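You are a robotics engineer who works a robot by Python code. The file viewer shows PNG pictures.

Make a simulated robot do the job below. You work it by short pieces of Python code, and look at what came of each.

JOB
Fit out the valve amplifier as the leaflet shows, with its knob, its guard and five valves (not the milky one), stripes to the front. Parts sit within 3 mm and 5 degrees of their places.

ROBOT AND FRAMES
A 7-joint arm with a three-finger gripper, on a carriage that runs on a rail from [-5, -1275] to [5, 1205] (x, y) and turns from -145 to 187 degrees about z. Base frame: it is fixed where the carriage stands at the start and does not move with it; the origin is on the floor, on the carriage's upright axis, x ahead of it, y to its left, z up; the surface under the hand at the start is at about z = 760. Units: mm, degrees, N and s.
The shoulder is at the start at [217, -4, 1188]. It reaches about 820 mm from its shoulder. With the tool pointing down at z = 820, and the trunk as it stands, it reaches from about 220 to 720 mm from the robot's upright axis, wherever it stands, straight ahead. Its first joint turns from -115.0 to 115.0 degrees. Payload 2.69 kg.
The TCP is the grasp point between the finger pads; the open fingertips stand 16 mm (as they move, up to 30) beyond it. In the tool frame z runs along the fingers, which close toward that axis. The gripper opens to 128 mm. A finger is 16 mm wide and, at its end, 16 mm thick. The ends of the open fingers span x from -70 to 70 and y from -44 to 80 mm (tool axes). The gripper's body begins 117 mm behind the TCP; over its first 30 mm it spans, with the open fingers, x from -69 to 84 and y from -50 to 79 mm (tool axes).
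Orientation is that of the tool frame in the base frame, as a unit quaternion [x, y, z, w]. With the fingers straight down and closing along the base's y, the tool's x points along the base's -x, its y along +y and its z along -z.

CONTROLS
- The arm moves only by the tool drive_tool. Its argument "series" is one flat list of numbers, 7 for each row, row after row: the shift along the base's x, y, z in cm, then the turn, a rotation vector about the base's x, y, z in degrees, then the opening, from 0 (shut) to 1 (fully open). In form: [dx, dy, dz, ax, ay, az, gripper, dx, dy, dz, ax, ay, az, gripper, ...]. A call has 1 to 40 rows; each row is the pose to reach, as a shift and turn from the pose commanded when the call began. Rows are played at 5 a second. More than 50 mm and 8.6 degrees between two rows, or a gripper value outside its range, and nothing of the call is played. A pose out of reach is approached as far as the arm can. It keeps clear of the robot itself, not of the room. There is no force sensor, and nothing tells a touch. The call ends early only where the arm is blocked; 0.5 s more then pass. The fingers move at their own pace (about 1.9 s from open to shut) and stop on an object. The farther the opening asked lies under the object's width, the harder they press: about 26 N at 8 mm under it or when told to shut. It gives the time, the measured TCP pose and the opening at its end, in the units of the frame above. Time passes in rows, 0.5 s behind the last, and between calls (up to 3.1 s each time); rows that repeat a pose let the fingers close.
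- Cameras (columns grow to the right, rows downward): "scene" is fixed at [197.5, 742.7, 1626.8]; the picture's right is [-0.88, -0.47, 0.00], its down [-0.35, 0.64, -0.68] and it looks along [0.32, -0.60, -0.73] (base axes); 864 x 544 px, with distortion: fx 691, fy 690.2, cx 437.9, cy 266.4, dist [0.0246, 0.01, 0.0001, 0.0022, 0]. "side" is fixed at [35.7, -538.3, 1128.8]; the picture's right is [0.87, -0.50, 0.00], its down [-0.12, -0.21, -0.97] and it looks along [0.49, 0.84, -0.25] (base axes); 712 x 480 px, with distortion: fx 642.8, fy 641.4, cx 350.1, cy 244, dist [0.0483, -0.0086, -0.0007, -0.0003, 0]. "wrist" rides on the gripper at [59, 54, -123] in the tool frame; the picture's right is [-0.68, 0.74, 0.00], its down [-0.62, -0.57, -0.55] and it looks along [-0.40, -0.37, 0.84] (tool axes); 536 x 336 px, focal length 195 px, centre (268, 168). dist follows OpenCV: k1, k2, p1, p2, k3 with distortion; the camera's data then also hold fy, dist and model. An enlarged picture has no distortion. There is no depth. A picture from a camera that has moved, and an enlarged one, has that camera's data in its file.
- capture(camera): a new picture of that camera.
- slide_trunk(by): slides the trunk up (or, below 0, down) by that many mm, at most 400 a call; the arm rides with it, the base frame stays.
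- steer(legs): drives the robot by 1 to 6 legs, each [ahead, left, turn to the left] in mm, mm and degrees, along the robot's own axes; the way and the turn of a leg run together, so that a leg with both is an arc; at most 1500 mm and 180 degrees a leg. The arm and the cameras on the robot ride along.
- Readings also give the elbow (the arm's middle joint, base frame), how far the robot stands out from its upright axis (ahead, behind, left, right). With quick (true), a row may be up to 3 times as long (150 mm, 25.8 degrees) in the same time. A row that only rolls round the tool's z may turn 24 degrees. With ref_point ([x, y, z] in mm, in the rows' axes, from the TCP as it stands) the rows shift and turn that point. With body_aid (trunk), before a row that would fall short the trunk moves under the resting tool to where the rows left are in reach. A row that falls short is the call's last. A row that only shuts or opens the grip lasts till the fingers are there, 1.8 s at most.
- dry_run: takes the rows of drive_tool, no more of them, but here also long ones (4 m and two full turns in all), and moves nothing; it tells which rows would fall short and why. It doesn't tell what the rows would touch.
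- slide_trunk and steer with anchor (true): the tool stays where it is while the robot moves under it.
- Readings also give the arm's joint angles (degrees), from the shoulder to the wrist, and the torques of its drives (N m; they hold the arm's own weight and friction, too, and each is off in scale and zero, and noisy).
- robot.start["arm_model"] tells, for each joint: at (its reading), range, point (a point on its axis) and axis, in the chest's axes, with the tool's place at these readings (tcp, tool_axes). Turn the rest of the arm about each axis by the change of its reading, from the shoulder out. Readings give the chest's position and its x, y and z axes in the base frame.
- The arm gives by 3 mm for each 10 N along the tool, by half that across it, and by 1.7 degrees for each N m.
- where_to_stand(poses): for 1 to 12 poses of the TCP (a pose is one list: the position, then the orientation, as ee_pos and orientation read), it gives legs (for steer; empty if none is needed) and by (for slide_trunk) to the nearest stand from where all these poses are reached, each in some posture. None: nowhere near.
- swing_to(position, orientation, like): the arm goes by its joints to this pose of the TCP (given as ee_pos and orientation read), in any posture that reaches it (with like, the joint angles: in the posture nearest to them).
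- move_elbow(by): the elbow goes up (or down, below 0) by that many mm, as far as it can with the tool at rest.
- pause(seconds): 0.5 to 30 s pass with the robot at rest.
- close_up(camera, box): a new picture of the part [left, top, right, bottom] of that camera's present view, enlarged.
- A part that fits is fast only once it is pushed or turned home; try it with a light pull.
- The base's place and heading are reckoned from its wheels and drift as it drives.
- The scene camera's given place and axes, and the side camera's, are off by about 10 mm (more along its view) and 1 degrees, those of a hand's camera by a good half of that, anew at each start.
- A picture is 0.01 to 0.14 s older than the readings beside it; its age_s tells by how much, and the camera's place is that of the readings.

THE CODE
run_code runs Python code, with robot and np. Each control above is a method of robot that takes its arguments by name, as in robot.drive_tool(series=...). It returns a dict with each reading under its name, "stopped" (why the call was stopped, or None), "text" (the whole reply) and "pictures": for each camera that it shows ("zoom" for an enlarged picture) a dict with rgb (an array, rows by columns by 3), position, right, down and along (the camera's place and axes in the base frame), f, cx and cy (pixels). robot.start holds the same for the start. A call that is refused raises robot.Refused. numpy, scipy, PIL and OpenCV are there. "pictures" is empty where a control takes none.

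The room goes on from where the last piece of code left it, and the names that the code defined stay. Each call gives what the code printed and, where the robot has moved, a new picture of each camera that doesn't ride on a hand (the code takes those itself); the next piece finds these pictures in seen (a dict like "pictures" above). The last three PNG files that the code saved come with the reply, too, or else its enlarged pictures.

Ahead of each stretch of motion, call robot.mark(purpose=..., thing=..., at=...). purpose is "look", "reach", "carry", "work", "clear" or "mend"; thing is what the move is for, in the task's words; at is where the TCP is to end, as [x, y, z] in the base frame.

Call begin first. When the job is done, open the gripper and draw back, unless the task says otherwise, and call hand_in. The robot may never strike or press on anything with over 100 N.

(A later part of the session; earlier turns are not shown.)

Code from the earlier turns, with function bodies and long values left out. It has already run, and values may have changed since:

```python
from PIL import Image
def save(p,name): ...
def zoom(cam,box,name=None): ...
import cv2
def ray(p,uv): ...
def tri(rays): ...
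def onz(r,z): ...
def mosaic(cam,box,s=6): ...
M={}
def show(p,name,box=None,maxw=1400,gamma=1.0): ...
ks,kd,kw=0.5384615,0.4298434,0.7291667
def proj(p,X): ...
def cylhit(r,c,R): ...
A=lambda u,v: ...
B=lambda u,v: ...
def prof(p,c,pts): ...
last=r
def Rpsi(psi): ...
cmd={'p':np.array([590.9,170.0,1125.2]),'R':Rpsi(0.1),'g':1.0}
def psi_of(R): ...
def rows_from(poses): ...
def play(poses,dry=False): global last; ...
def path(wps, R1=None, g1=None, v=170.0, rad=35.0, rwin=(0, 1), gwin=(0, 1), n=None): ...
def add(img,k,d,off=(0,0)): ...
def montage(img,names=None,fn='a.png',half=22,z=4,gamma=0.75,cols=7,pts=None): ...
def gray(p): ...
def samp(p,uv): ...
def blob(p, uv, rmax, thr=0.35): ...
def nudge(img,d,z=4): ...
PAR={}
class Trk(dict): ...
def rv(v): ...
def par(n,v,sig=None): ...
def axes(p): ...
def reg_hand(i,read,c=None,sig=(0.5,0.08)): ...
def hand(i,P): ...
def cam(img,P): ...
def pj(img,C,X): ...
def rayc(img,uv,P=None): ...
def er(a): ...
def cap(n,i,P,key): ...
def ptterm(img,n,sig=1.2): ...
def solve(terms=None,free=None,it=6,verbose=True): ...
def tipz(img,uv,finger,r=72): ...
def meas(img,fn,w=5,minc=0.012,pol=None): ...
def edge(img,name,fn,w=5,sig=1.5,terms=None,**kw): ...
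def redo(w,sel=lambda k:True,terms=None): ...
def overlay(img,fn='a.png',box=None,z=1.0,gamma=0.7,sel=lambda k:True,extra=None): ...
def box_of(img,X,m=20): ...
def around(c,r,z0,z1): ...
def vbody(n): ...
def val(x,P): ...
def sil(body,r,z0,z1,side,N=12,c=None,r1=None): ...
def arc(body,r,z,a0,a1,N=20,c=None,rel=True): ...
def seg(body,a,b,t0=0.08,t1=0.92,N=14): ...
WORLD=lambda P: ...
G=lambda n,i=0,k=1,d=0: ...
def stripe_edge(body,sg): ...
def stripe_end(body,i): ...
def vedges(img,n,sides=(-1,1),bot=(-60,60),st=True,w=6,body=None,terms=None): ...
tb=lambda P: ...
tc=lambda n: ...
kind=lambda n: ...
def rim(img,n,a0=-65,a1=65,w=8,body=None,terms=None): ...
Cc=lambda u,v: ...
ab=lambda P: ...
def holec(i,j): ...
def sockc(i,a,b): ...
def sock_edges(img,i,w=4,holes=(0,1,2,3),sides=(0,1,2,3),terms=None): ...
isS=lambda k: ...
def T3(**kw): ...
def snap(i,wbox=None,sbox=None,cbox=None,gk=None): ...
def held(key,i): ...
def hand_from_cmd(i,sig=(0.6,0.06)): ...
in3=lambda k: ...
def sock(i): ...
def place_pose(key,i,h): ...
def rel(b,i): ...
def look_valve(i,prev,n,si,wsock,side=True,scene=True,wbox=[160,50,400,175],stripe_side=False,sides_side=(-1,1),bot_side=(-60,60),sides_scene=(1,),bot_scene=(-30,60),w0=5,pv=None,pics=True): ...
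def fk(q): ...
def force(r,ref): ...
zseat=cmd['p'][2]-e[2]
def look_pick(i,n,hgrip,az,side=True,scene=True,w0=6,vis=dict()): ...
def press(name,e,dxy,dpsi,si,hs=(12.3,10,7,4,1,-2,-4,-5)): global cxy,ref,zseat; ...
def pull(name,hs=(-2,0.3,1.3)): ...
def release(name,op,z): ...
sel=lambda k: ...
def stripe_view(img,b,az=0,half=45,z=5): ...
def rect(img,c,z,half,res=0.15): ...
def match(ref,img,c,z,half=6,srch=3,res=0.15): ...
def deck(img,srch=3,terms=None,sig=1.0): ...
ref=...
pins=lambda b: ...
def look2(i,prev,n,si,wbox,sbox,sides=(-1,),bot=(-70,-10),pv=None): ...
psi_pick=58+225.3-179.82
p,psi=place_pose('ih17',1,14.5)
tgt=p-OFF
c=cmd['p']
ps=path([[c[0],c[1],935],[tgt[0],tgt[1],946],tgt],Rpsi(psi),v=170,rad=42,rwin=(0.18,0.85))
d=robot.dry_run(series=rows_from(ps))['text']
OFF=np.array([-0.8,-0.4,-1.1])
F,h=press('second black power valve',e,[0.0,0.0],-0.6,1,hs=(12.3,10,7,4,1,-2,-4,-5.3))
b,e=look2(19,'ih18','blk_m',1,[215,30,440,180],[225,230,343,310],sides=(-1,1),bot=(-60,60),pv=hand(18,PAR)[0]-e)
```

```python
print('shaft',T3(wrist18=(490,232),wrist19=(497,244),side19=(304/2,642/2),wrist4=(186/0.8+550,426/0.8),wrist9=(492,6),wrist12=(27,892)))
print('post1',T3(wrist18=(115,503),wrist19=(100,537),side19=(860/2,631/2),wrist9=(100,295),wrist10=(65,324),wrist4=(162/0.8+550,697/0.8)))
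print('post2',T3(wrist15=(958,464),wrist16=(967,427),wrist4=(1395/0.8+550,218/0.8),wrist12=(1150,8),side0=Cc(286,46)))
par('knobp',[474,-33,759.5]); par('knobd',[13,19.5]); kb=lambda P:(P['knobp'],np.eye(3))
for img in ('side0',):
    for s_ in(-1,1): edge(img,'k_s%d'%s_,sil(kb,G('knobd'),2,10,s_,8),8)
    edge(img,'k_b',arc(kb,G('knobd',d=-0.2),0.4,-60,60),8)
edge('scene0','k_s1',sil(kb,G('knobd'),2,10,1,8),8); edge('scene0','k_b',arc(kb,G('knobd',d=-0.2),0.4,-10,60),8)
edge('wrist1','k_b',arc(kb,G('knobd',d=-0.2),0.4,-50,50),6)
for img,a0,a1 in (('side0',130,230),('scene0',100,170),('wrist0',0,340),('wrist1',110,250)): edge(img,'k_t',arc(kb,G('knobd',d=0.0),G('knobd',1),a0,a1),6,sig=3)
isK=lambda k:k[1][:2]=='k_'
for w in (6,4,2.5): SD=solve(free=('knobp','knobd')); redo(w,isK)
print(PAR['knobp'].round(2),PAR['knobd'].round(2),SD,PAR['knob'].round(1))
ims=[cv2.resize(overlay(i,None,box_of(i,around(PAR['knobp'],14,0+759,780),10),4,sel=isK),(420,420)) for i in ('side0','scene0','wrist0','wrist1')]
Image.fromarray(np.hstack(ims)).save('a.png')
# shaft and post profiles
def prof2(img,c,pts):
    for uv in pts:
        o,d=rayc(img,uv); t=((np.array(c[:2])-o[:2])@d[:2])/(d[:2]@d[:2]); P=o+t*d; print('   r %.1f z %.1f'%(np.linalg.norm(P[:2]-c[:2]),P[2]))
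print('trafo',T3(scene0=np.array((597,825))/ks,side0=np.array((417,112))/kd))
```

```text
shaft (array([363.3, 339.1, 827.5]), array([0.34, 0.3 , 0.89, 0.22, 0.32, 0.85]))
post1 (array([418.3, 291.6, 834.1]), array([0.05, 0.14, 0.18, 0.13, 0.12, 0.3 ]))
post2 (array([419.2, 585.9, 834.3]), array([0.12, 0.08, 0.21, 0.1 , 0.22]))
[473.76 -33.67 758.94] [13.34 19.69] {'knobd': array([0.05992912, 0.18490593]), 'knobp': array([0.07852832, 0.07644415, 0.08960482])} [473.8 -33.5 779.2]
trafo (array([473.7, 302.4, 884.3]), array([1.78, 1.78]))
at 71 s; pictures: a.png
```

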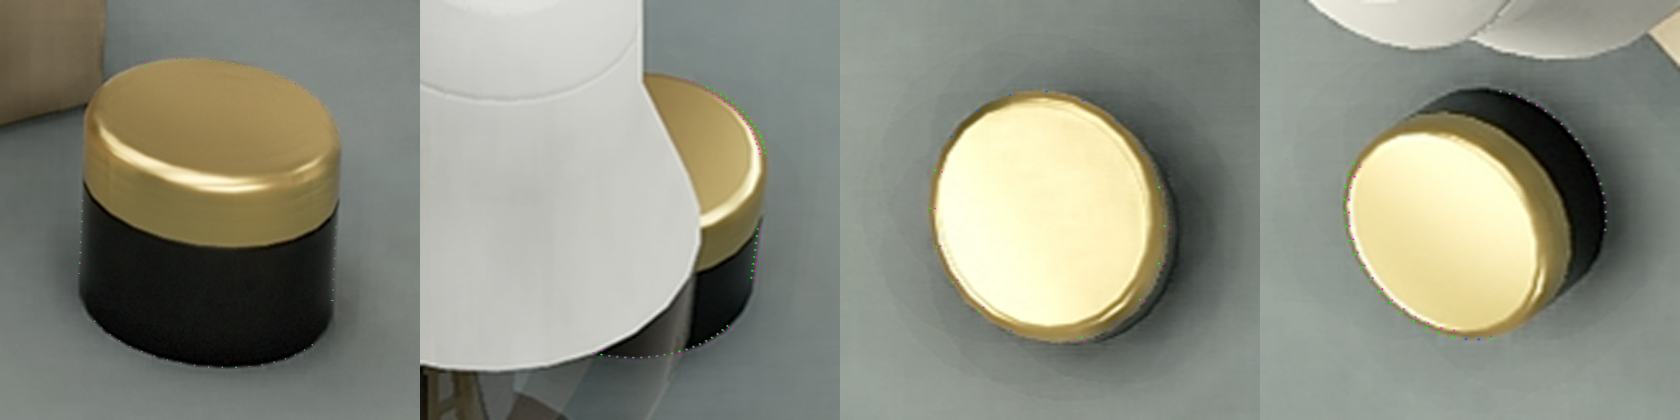

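```python
release('second black power valve',56,972)
tgt=np.array([*PAR['knobp'][:2],PAR['knobp'][2]+35])-np.array([-0.6,-0.8,-0.8])
robot.mark(purpose='reach',thing='knob',at=[float(x) for x in (tgt+OFF).round(1)])
ps=path([[tgt[0],tgt[1],955],tgt],Rpsi(85),v=190,rad=40,rwin=(0.05,0.6))
ps=[(p_,R_,56/128 if i<3 else 39/128) for i,(p_,R_,g_) in enumerate(ps)]
ps+=[(tgt,ps[-1][1],39/128),(tgt,ps[-1][1],20/128)]
for p_,R_,g_ in ps: print(p_.round(0),end=' ')
d=robot.dry_run(series=rows_from(ps))['text']; print(len(ps),d)
if 'every row' in d:
    play(ps)
    snap(20,[215,60,335,190],[408,350,526,430]); hand_from_cmd(20)
    show(M['wrist20'],'a.png'); show(M['side20'],'b.png')
```

```text
t 72.4 stopped None ee [418.4, 333.3, 970.5] ee-cmd [-0.9 -1.6 -1.5] rot err [-0.06  0.1  -0.07] psi 57.6 open 55.4
   q [-61.7, 66.9, 25.7, 130.1, -7.2, 28.1, -69.9] tau [0.39, -0.59, -10.34, -2.93, 0.03, 0.09, 0.06] chest [0.7, 221.7, 1205.3]
[420. 331. 972.] [421. 322. 971.] [424. 307. 971.] [427. 286. 970.] [430. 262. 969.] [434. 233. 967.] [439. 202. 966.] [444. 169. 964.] [449. 133. 963.] [455.  97. 961.] [460.  61. 959.] [466.  24. 958.] [471. -10. 954.] [474. -31. 929.] [474. -33. 897.] [474. -33. 869.] [474. -33. 844.] [474. -33. 823.] [474. -33. 808.] [474. -33. 798.] [474. -33. 795.] [474. -33. 795.] [474. -33. 795.] 23 every row is in reach
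t 78.0 stopped None ee [473.3, -34.4, 795.5] ee-cmd [-1.1 -1.5  0.8] rot err [-0.24  0.09 -0.11] psi 84.9 open 27.1
   q [-15.2, 63.8, 68.8, 90.7, -6.6, 23.6, -138.7] tau [-0.1, 0.01, -16.11, -2.54, 0.01, -0.02, 0.05] chest [0.4, 220.5, 1210.0]
at 78 s; pictures: scene, side, a.png, b.png
```

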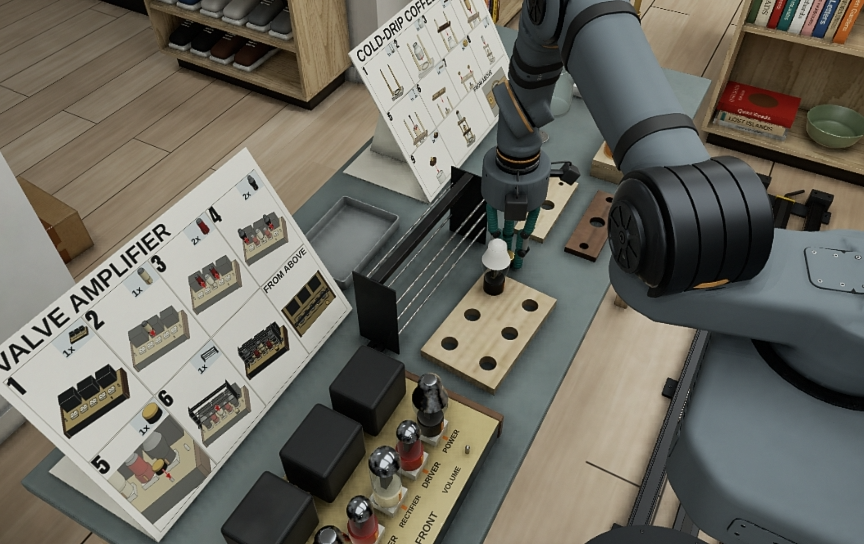

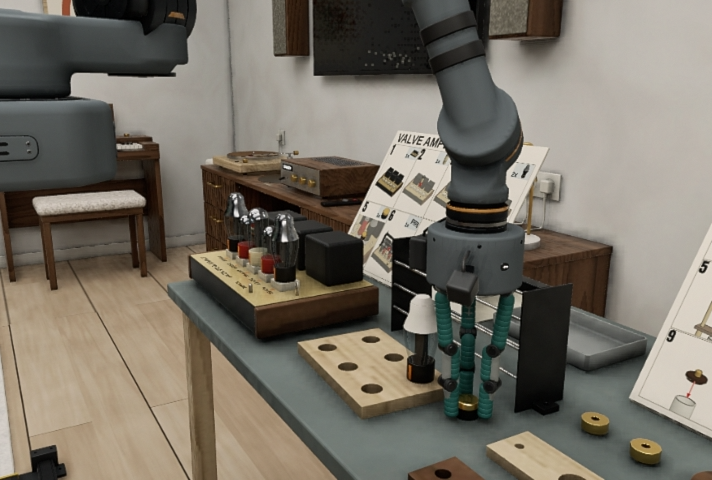

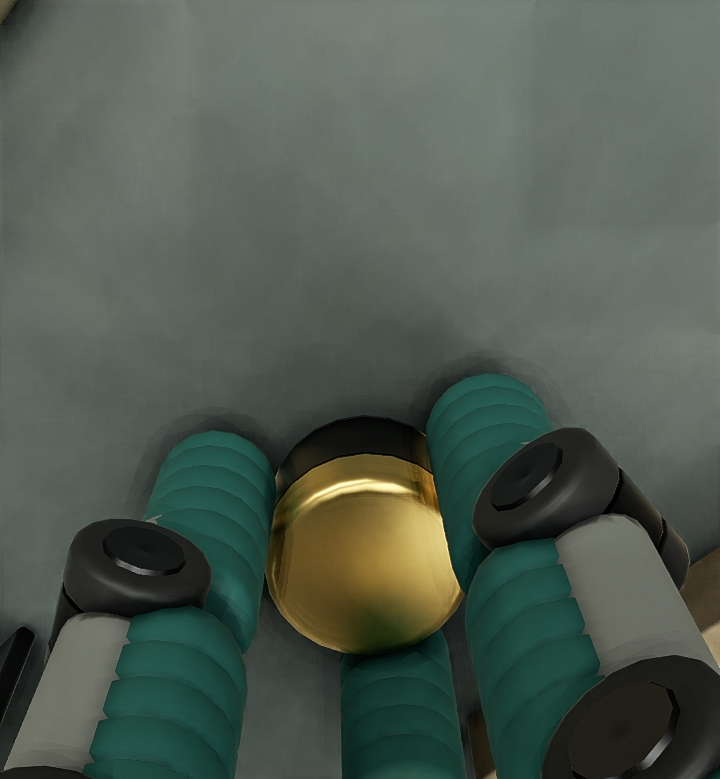

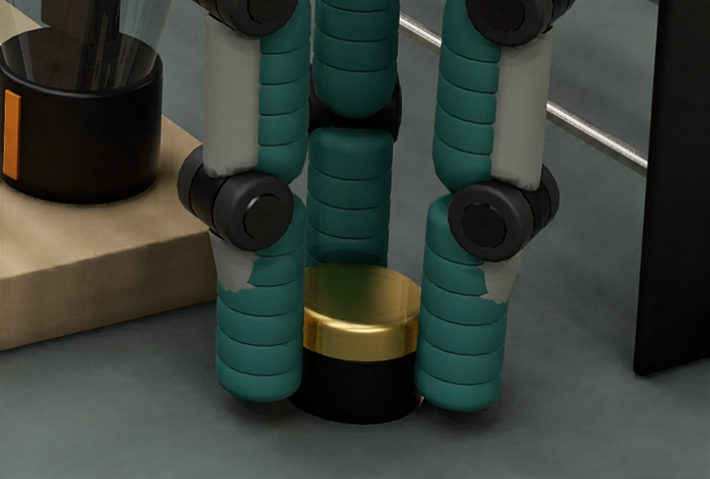

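```python
SH=np.array([363.3,339.1,828.3]); OFF=np.array([-0.8,-0.4,-0.8])
tgt=SH+[0,0,3.5+35.3]-OFF; c=cmd['p']
robot.mark(purpose='carry',thing='knob',at=[363.3,339.1,851.])
ps=path([[c[0],c[1],942],[tgt[0]+2,180,935],[tgt[0],tgt[1],895],tgt],v=200,rad=45)
for p_,R_,g_ in ps: print(p_.round(0),end=' ')
d=robot.dry_run(series=rows_from(ps))['text']; print(len(ps),d)
if 'every row' in d:
    play(ps)
    snap(21,[200,30,470,230],[195,245,313,325],[400,400,544,490]); hand_from_cmd(21,sig=(1.2,0.1))
    show(M['wrist21'],'a.png',maxw=1500); Image.fromarray(cv2.resize(M['side21']['rgb'],None,fx=2,fy=2,interpolation=cv2.INTER_CUBIC)).save('b.png'); show(M['scene21'],'c.png')
```

```text
[474. -33. 798.] [474. -33. 809.] [474. -33. 825.] [474. -33. 847.] [474. -33. 873.] [474. -33. 904.] [468. -20. 933.] [452.  11. 941.] [435.  44. 939.] [418.  79. 938.] [400. 114. 937.] [382. 149. 936.] [370. 184. 932.] [366. 219. 925.] [365. 252. 917.] [365. 281. 910.] [365. 306. 903.] [364. 326. 894.] [364. 337. 882.] [364. 339. 872.] [364. 340. 868.] 21 every row is in reach
t 82.8 stopped None ee [362.6, 338.3, 867.5] ee-cmd [-1.5 -1.2 -0.4] rot err [ 0.    0.   -0.11] psi 84.9 open 27.1
   q [-69.5, 76.5, 44.7, 138.3, 1.5, -3.4, -91.6] tau [0.24, -0.22, -11.09, -0.64, 0.08, -0.01, 0.03] chest [1.0, 221.3, 1202.4]
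at 83 s; pictures: scene, side, a.png, b.png, c.png
```

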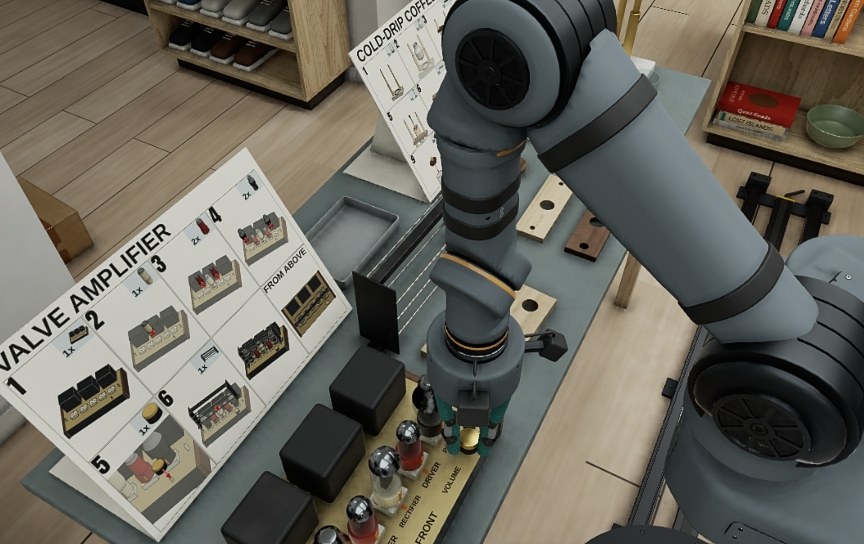

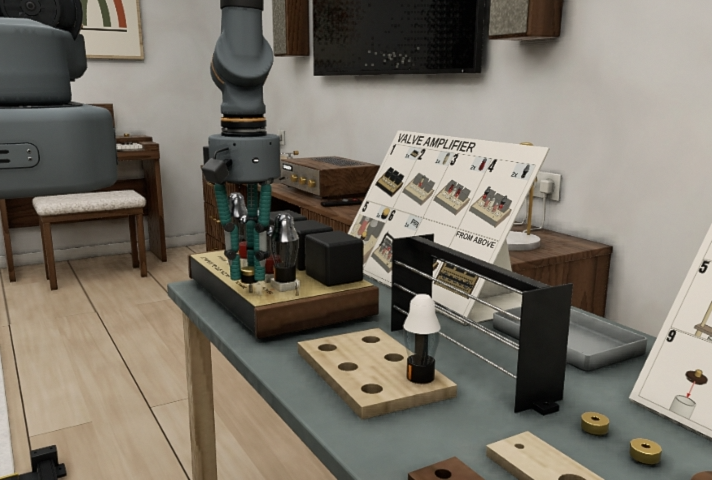

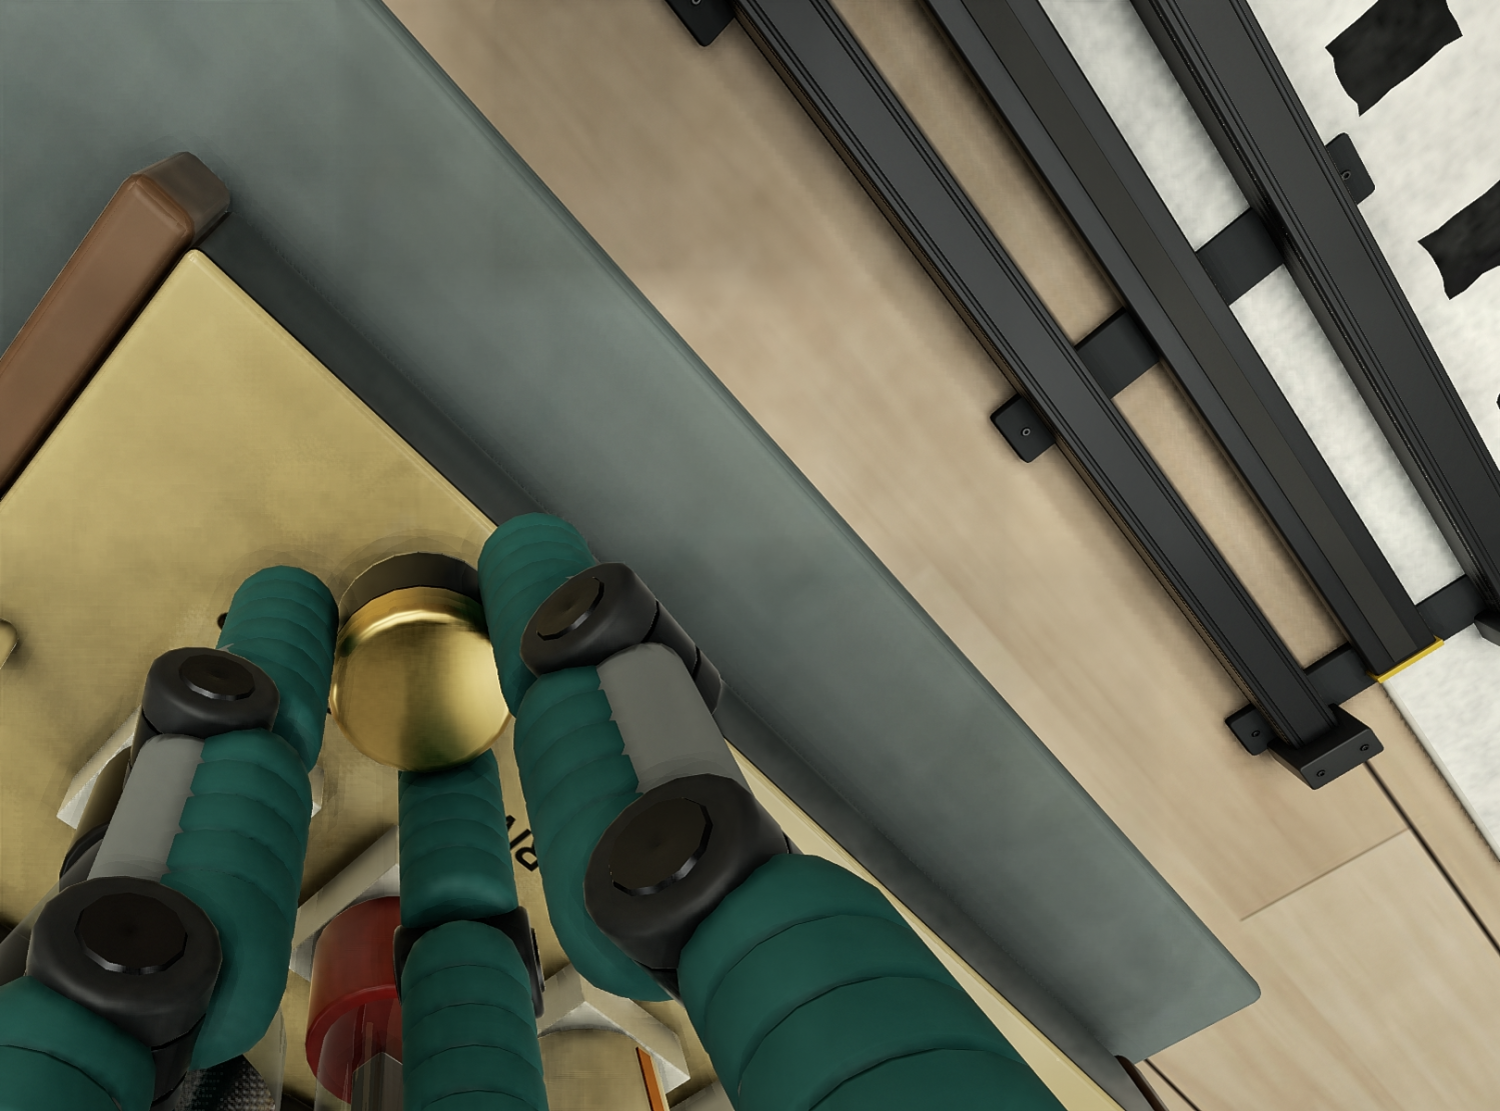

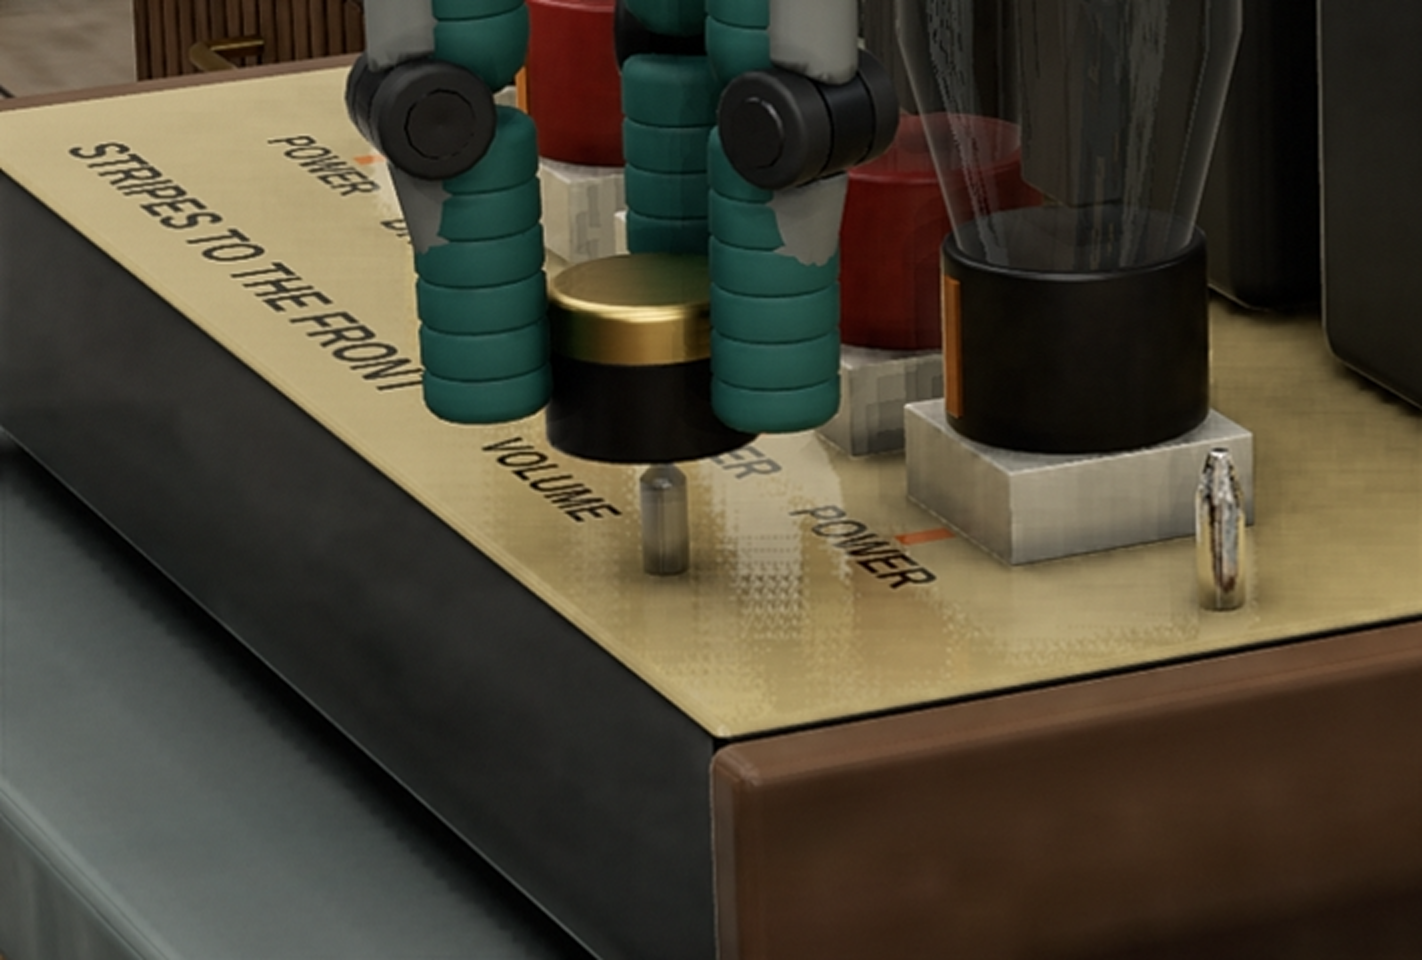

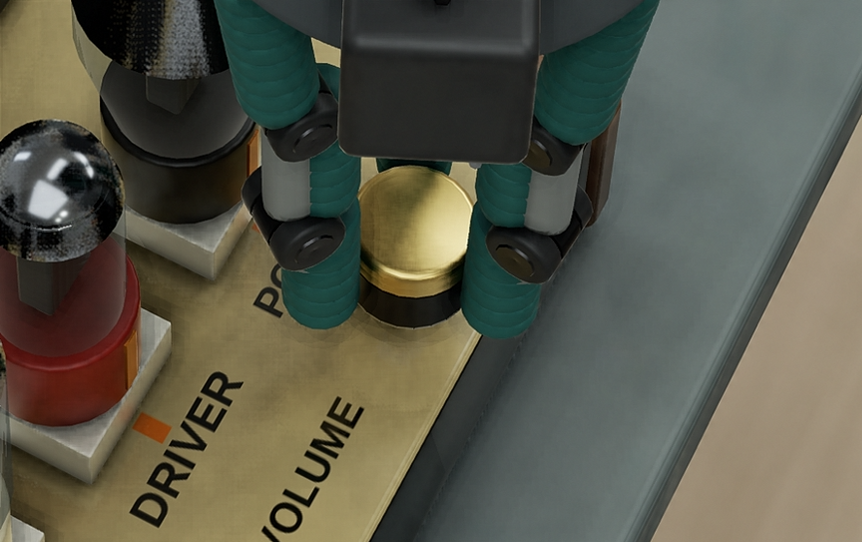

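```python
par('shaft',[363.3,339.1]); par('shaftr',3.0,0.3); sb=lambda P:(np.r_[P['shaft'],P['z_deck']],np.eye(3))
for img in ('side0','scene0','side19','wrist4','wrist12'):
    for s_ in(-1,1): edge(img,'sh_s%d'%s_,sil(sb,G('shaftr'),2,10,s_,8),4)
    edge(img,'sh_b',arc(sb,G('shaftr'),0,-50,50,6),4,sig=2.5)
for img in ('wrist18','wrist19'): edge(img,'sh_c',arc(sb,G('shaftr'),11,90,270,12),4)
for w in (3,2): SD=solve(free=('shaft','shaftr')); redo(w,lambda k:k[1][:3]=='sh_')
print('shaft',PAR['shaft'].round(2),PAR['shaftr'].round(2),SD)
par('kn21',[363,339,831.5]); par('kgold',12.5,1); k21=lambda P:(P['kn21'],np.eye(3))
def knob_edges(i,body,w=6):
    edge('side%d'%i,'k_s-1',sil(body,G('knobd'),1,4,-1,4),w); edge('side%d'%i,'k_b',arc(body,G('knobd',d=-0.2),0.4,-65,55),w); edge('side%d'%i,'k_g',arc(body,G('knobd'),G('kgold'),-55,25),w)
    edge('scene%d'%i,'k_b',arc(body,G('knobd',d=-0.2),0.4,-55,55),w); edge('scene%d'%i,'k_g',arc(body,G('knobd'),G('kgold'),-55,55),w); edge('scene%d'%i,'k_t',arc(body,G('knobd'),G('knobd',1),125,235),w,sig=3)
knob_edges(21,k21)
for w in (4,2.5): SD=solve(free=('kn21','kgold')); redo(w,lambda k:k[0][-2:]=='21')
SD=solve(free=('kn21','kgold')); e=PAR['kn21']-np.r_[PAR['shaft'],PAR['z_deck']]; print('knob',PAR['kn21'].round(2),SD,'rel',e.round(2),'knob-cmd',(PAR['kn21']-cmd['p']).round(2))
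ims=[cv2.resize(overlay(i,None,box_of(i,around(PAR['kn21'],15,812,855),8),5),(600,700)) for i in ('side21','scene21')]
Image.fromarray(np.hstack(ims)).save('a.png')
ims=[cv2.resize(overlay(i,None,box_of(i,around(PAR['shaft'],5,813,830),6),8,sel=lambda k:k[1][:3]=='sh_'),(300,400)) for i in ('side0','scene0','wrist4','wrist12','wrist19')]
Image.fromarray(np.hstack(ims)).save('b.png')
```

```text
shaft [363.35 338.9 ] [2.94] {'shaft': array([0.03344066, 0.06834113]), 'shaftr': array([0.03260796])}
knob [362.3  338.58 832.23] {'kgold': array([0.11030839]), 'kn21': array([0.08730086, 0.06535444, 0.08242997])} rel [-1.05 -0.32 17.73] knob-cmd [ -1.8   -0.92 -35.67]
at 83 s; pictures: a.png, b.png
```

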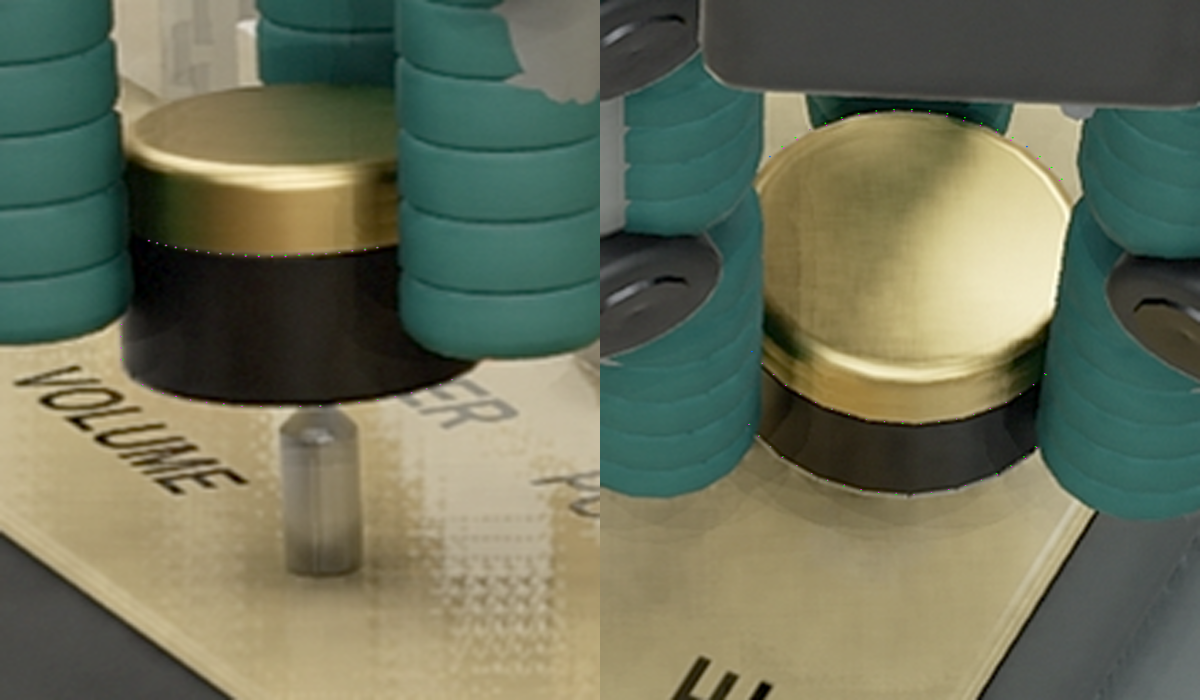

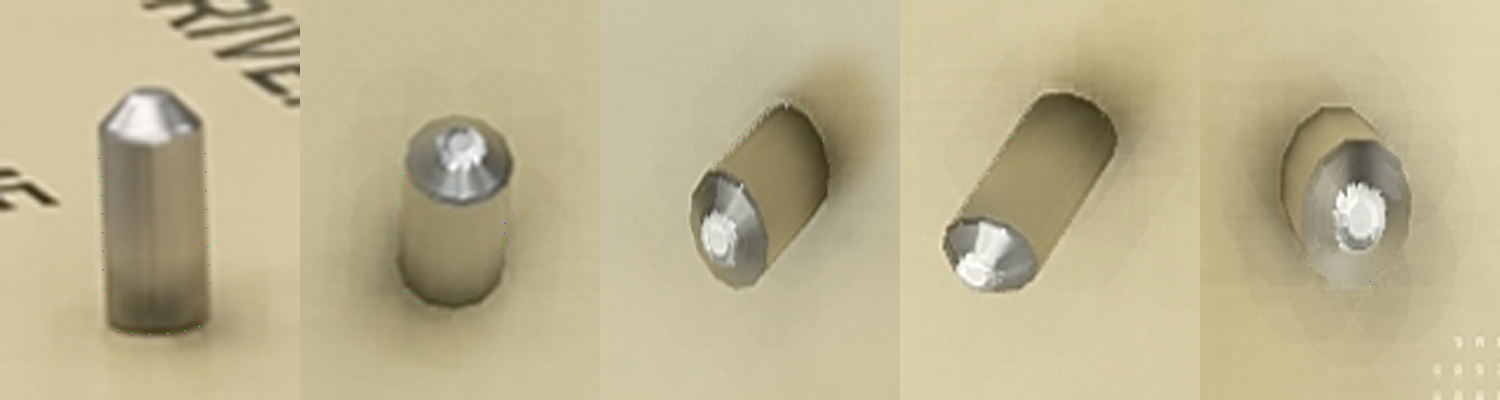

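```python
F,h=press('knob',e,[0.7,0.2],0.0,0,hs=(16,13.5,10.5,7,3.5,0.5,-2,-4))
def look_knob(i):
    snap(i,None,[195,245,313,325],[400,400,544,490]); key='kn%d'%i
    par(key,[*PAR['shaft'],last['ee_pos'][2]-35.2]); body=lambda P:(P[key],np.eye(3))
    knob_edges(i,body,9)
    for w in (6,4,2.5): solve(free=(key,)); redo(w,lambda k:k[0][-2:]==str(i))
    solve(free=(key,)); e=PAR[key]-np.r_[PAR['shaft'],PAR['z_deck']]; print('knob rel. shaft foot',e.round(2),'knob-cmd',(PAR[key]-cmd['p']).round(2))
    ims=[cv2.resize(overlay(n+str(i),None,box_of(n+str(i),around(PAR[key],22,810,845),8),5),(700,600)) for n in ('side','scene')]
    Image.fromarray(np.hstack(ims)).save('a.png'); return e
e2=look_knob(22)
```

```text
t 84.6 stopped None ee [364.2, 338.3, 851.7] ee-cmd [-0.6 -1.4  5.5] rot err [-0.24  0.09 -0.11] psi 84.9 open 27.1
   q [-69.8, 76.6, 48.8, 136.7, 2.5, -6.1, -90.9] tau [-0.54, -0.07, -7.6, -0.86, -0.02, -0.54, 0.07] chest [-0.8, 220.9, 1202.7]
force on the hand about [-1.  -1.4 15. ] N
hand over seat 2.3
knob rel. shaft foot [-0.05 -0.06  0.99] knob-cmd [ -1.49  -0.86 -30.68]
at 85 s; pictures: scene, side, a.png
```

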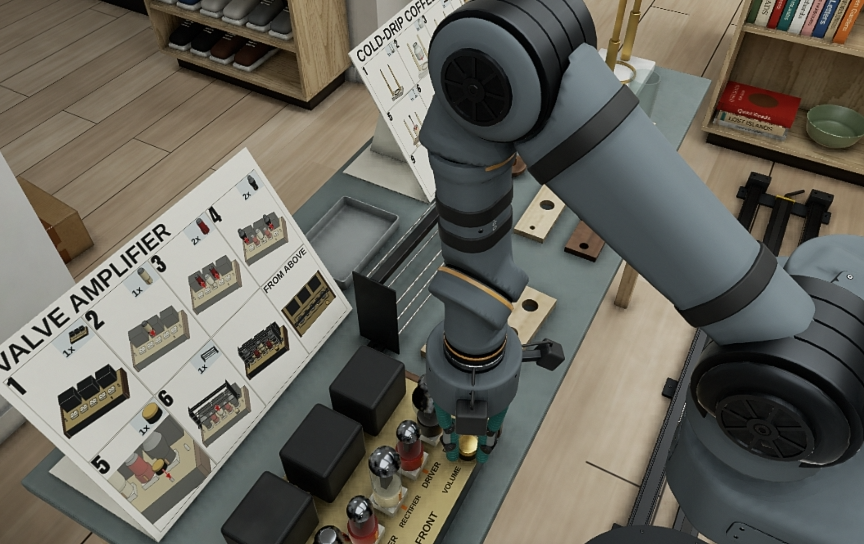

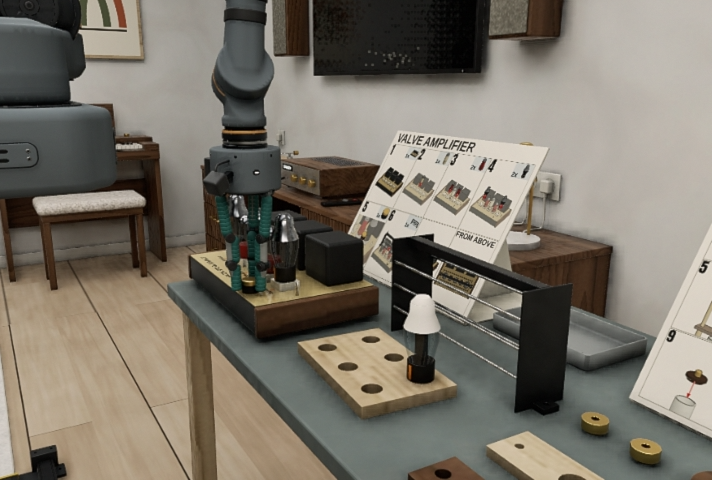

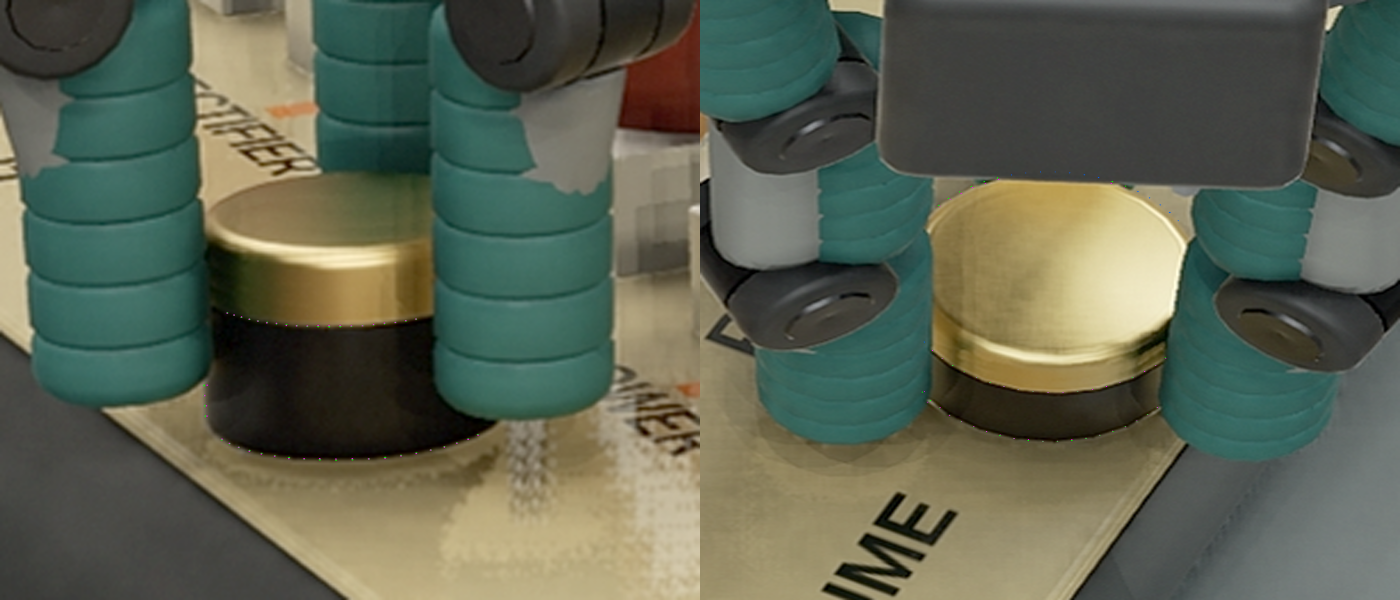

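```python
robot.mark(purpose='work',thing='press the knob home',at=[363.3,339.0,850.5])
play([(np.r_[cxy,zseat+h],cmd['R'],cmd['g']) for h in (-5.5,-6.3)]); force(last,ref)
e3=look_knob(23)
hk=e3[2]
pull('knob',(hk-3.5,hk-0.3,hk+1.1))
e4=look_knob(24)
```

```text
t 85.3 stopped None ee [362.4, 338.0, 849.3] ee-cmd [-2.4 -1.7  5.4] rot err [-0.08 -0.08 -0.27] psi 84.7 open 27.1
   q [-69.9, 76.7, 49.0, 136.6, 2.4, -6.4, -90.5] tau [-0.69, 0.03, -6.57, -0.99, -0.15, -0.62, 0.04] chest [-1.1, 221.0, 1202.5]
force on the hand about [-1.3 -1.6 19.5] N
knob rel. shaft foot [-0.07 -0.07  1.01] knob-cmd [ -1.52  -0.87 -28.36]
t 85.9 stopped None ee [362.5, 338.0, 849.0] ee-cmd [-2.3 -1.7 -3.3] rot err [-0.24  0.09 -0.27] psi 84.7 open 26.4
   q [-69.8, 76.7, 48.8, 136.9, 2.3, -6.4, -90.6] tau [-0.07, -1.21, -13.71, -1.03, 0.03, -0.37, -0.06] chest [1.2, 220.2, 1202.5]
force on the hand about [-1.2 -2.5 -9.2] N
knob rel. shaft foot [-0.06 -0.06  1.01] knob-cmd [ -1.51  -0.86 -36.77]
at 86 s; pictures: scene, side, a.png
```

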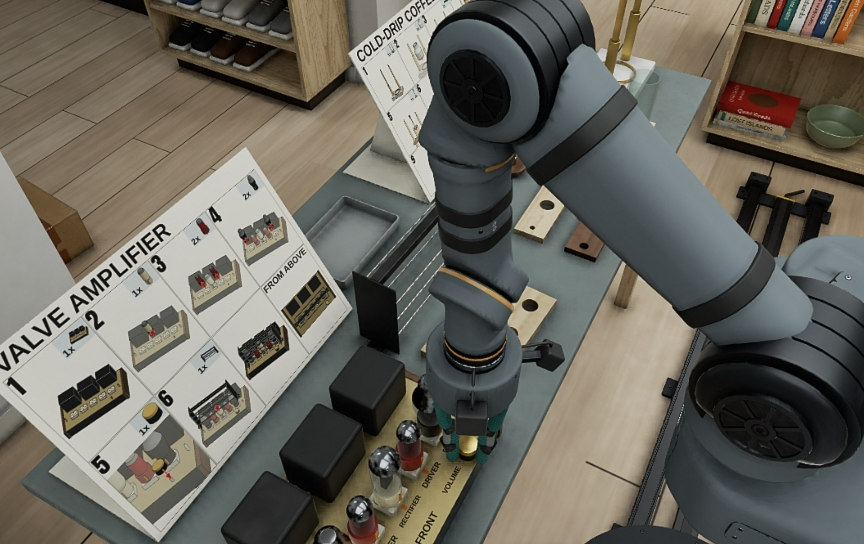

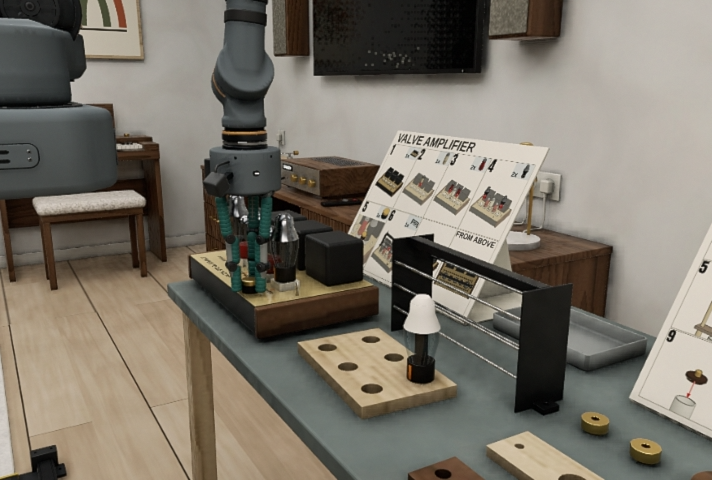

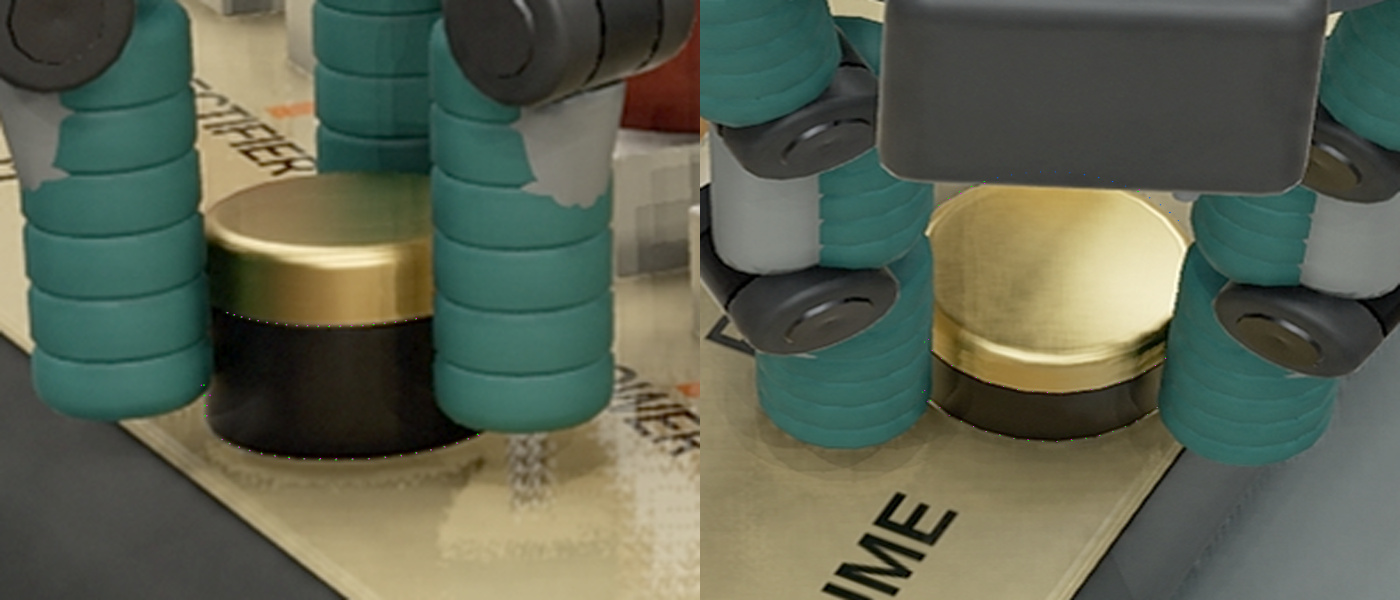

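```python
print({n:PAR[n].round(1) for n in PAR if n[:2]=='g_'})
par('gp',[566.2,77.2,759.0,-2.6]); par('gd',[138.5,2.6,36.3,145.5]); par('gbar',[8,144.5,133.5]); par('grod',[33,1.5,45,80,115]); par('gtab',[147.15,155.5,10,6,3.5])
gb=lambda P:(P['gp'][:3],rv([0,0,P['gp'][3]]))
def gwire(body):
    L,t,W,H=PAR['gd']; bw,bt,bb=PAR['gbar']; rx,rr,*rz=PAR['grod']; hy,ty,tw,th,hr=PAR['gtab']; segs=[]
    for s in(-1,1):
        for y in (s*L,s*(L-t)): segs+=[((-W,y,0),(W,y,0)),((-W,y,H),(W,y,H)),((-W,y,0),(-W,y,H)),((W,y,0),(W,y,H))]
        for z in (bt,bb): segs.append(((s*bw,-L+t,z),(s*bw,L-t,z)))
        for z in rz: segs.append(((s*rx,-L+t,z),(s*rx,L-t,z)))
        for z in(0,th): segs+=[((-tw,s*L,z),(-tw,s*ty,z)),((tw,s*L,z),(tw,s*ty,z)),((-tw,s*ty,z),(tw,s*ty,z))]
    X=[np.linspace(a,b_,max(4,int(np.linalg.norm(np.subtract(a,b_))/4))) for a,b_ in segs]
    a=np.linspace(0,2*np.pi,12)
    for s in(-1,1): X.append(np.stack([hr*np.cos(a),s*hy+hr*np.sin(a),th+0*a],-1))
    p,R=body(PAR); return np.vstack(X)@R.T+p
X=gwire(gb); no=lambda k:False
overlay('side0','a.png',box_of('side0',X),1.2,gamma=0.5,sel=no,extra=X); overlay('wrist1','b.png',box_of('wrist1',X),1.6,gamma=0.5,sel=no,extra=X); overlay('scene0','c.png',box_of('scene0',X),1.2,gamma=0.5,sel=no,extra=X)
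```

```text
{'g_far_ft': array([536.7, 215.5, 903.6]), 'g_far_bt': array([608.3, 211.9, 903.4]), 'g_near_ft': array([523.7, -57.6, 903.6]), 'g_near_bt': array([595.3, -61.1, 903.8])}
at 86 s; pictures: a.png, b.png, c.png
```

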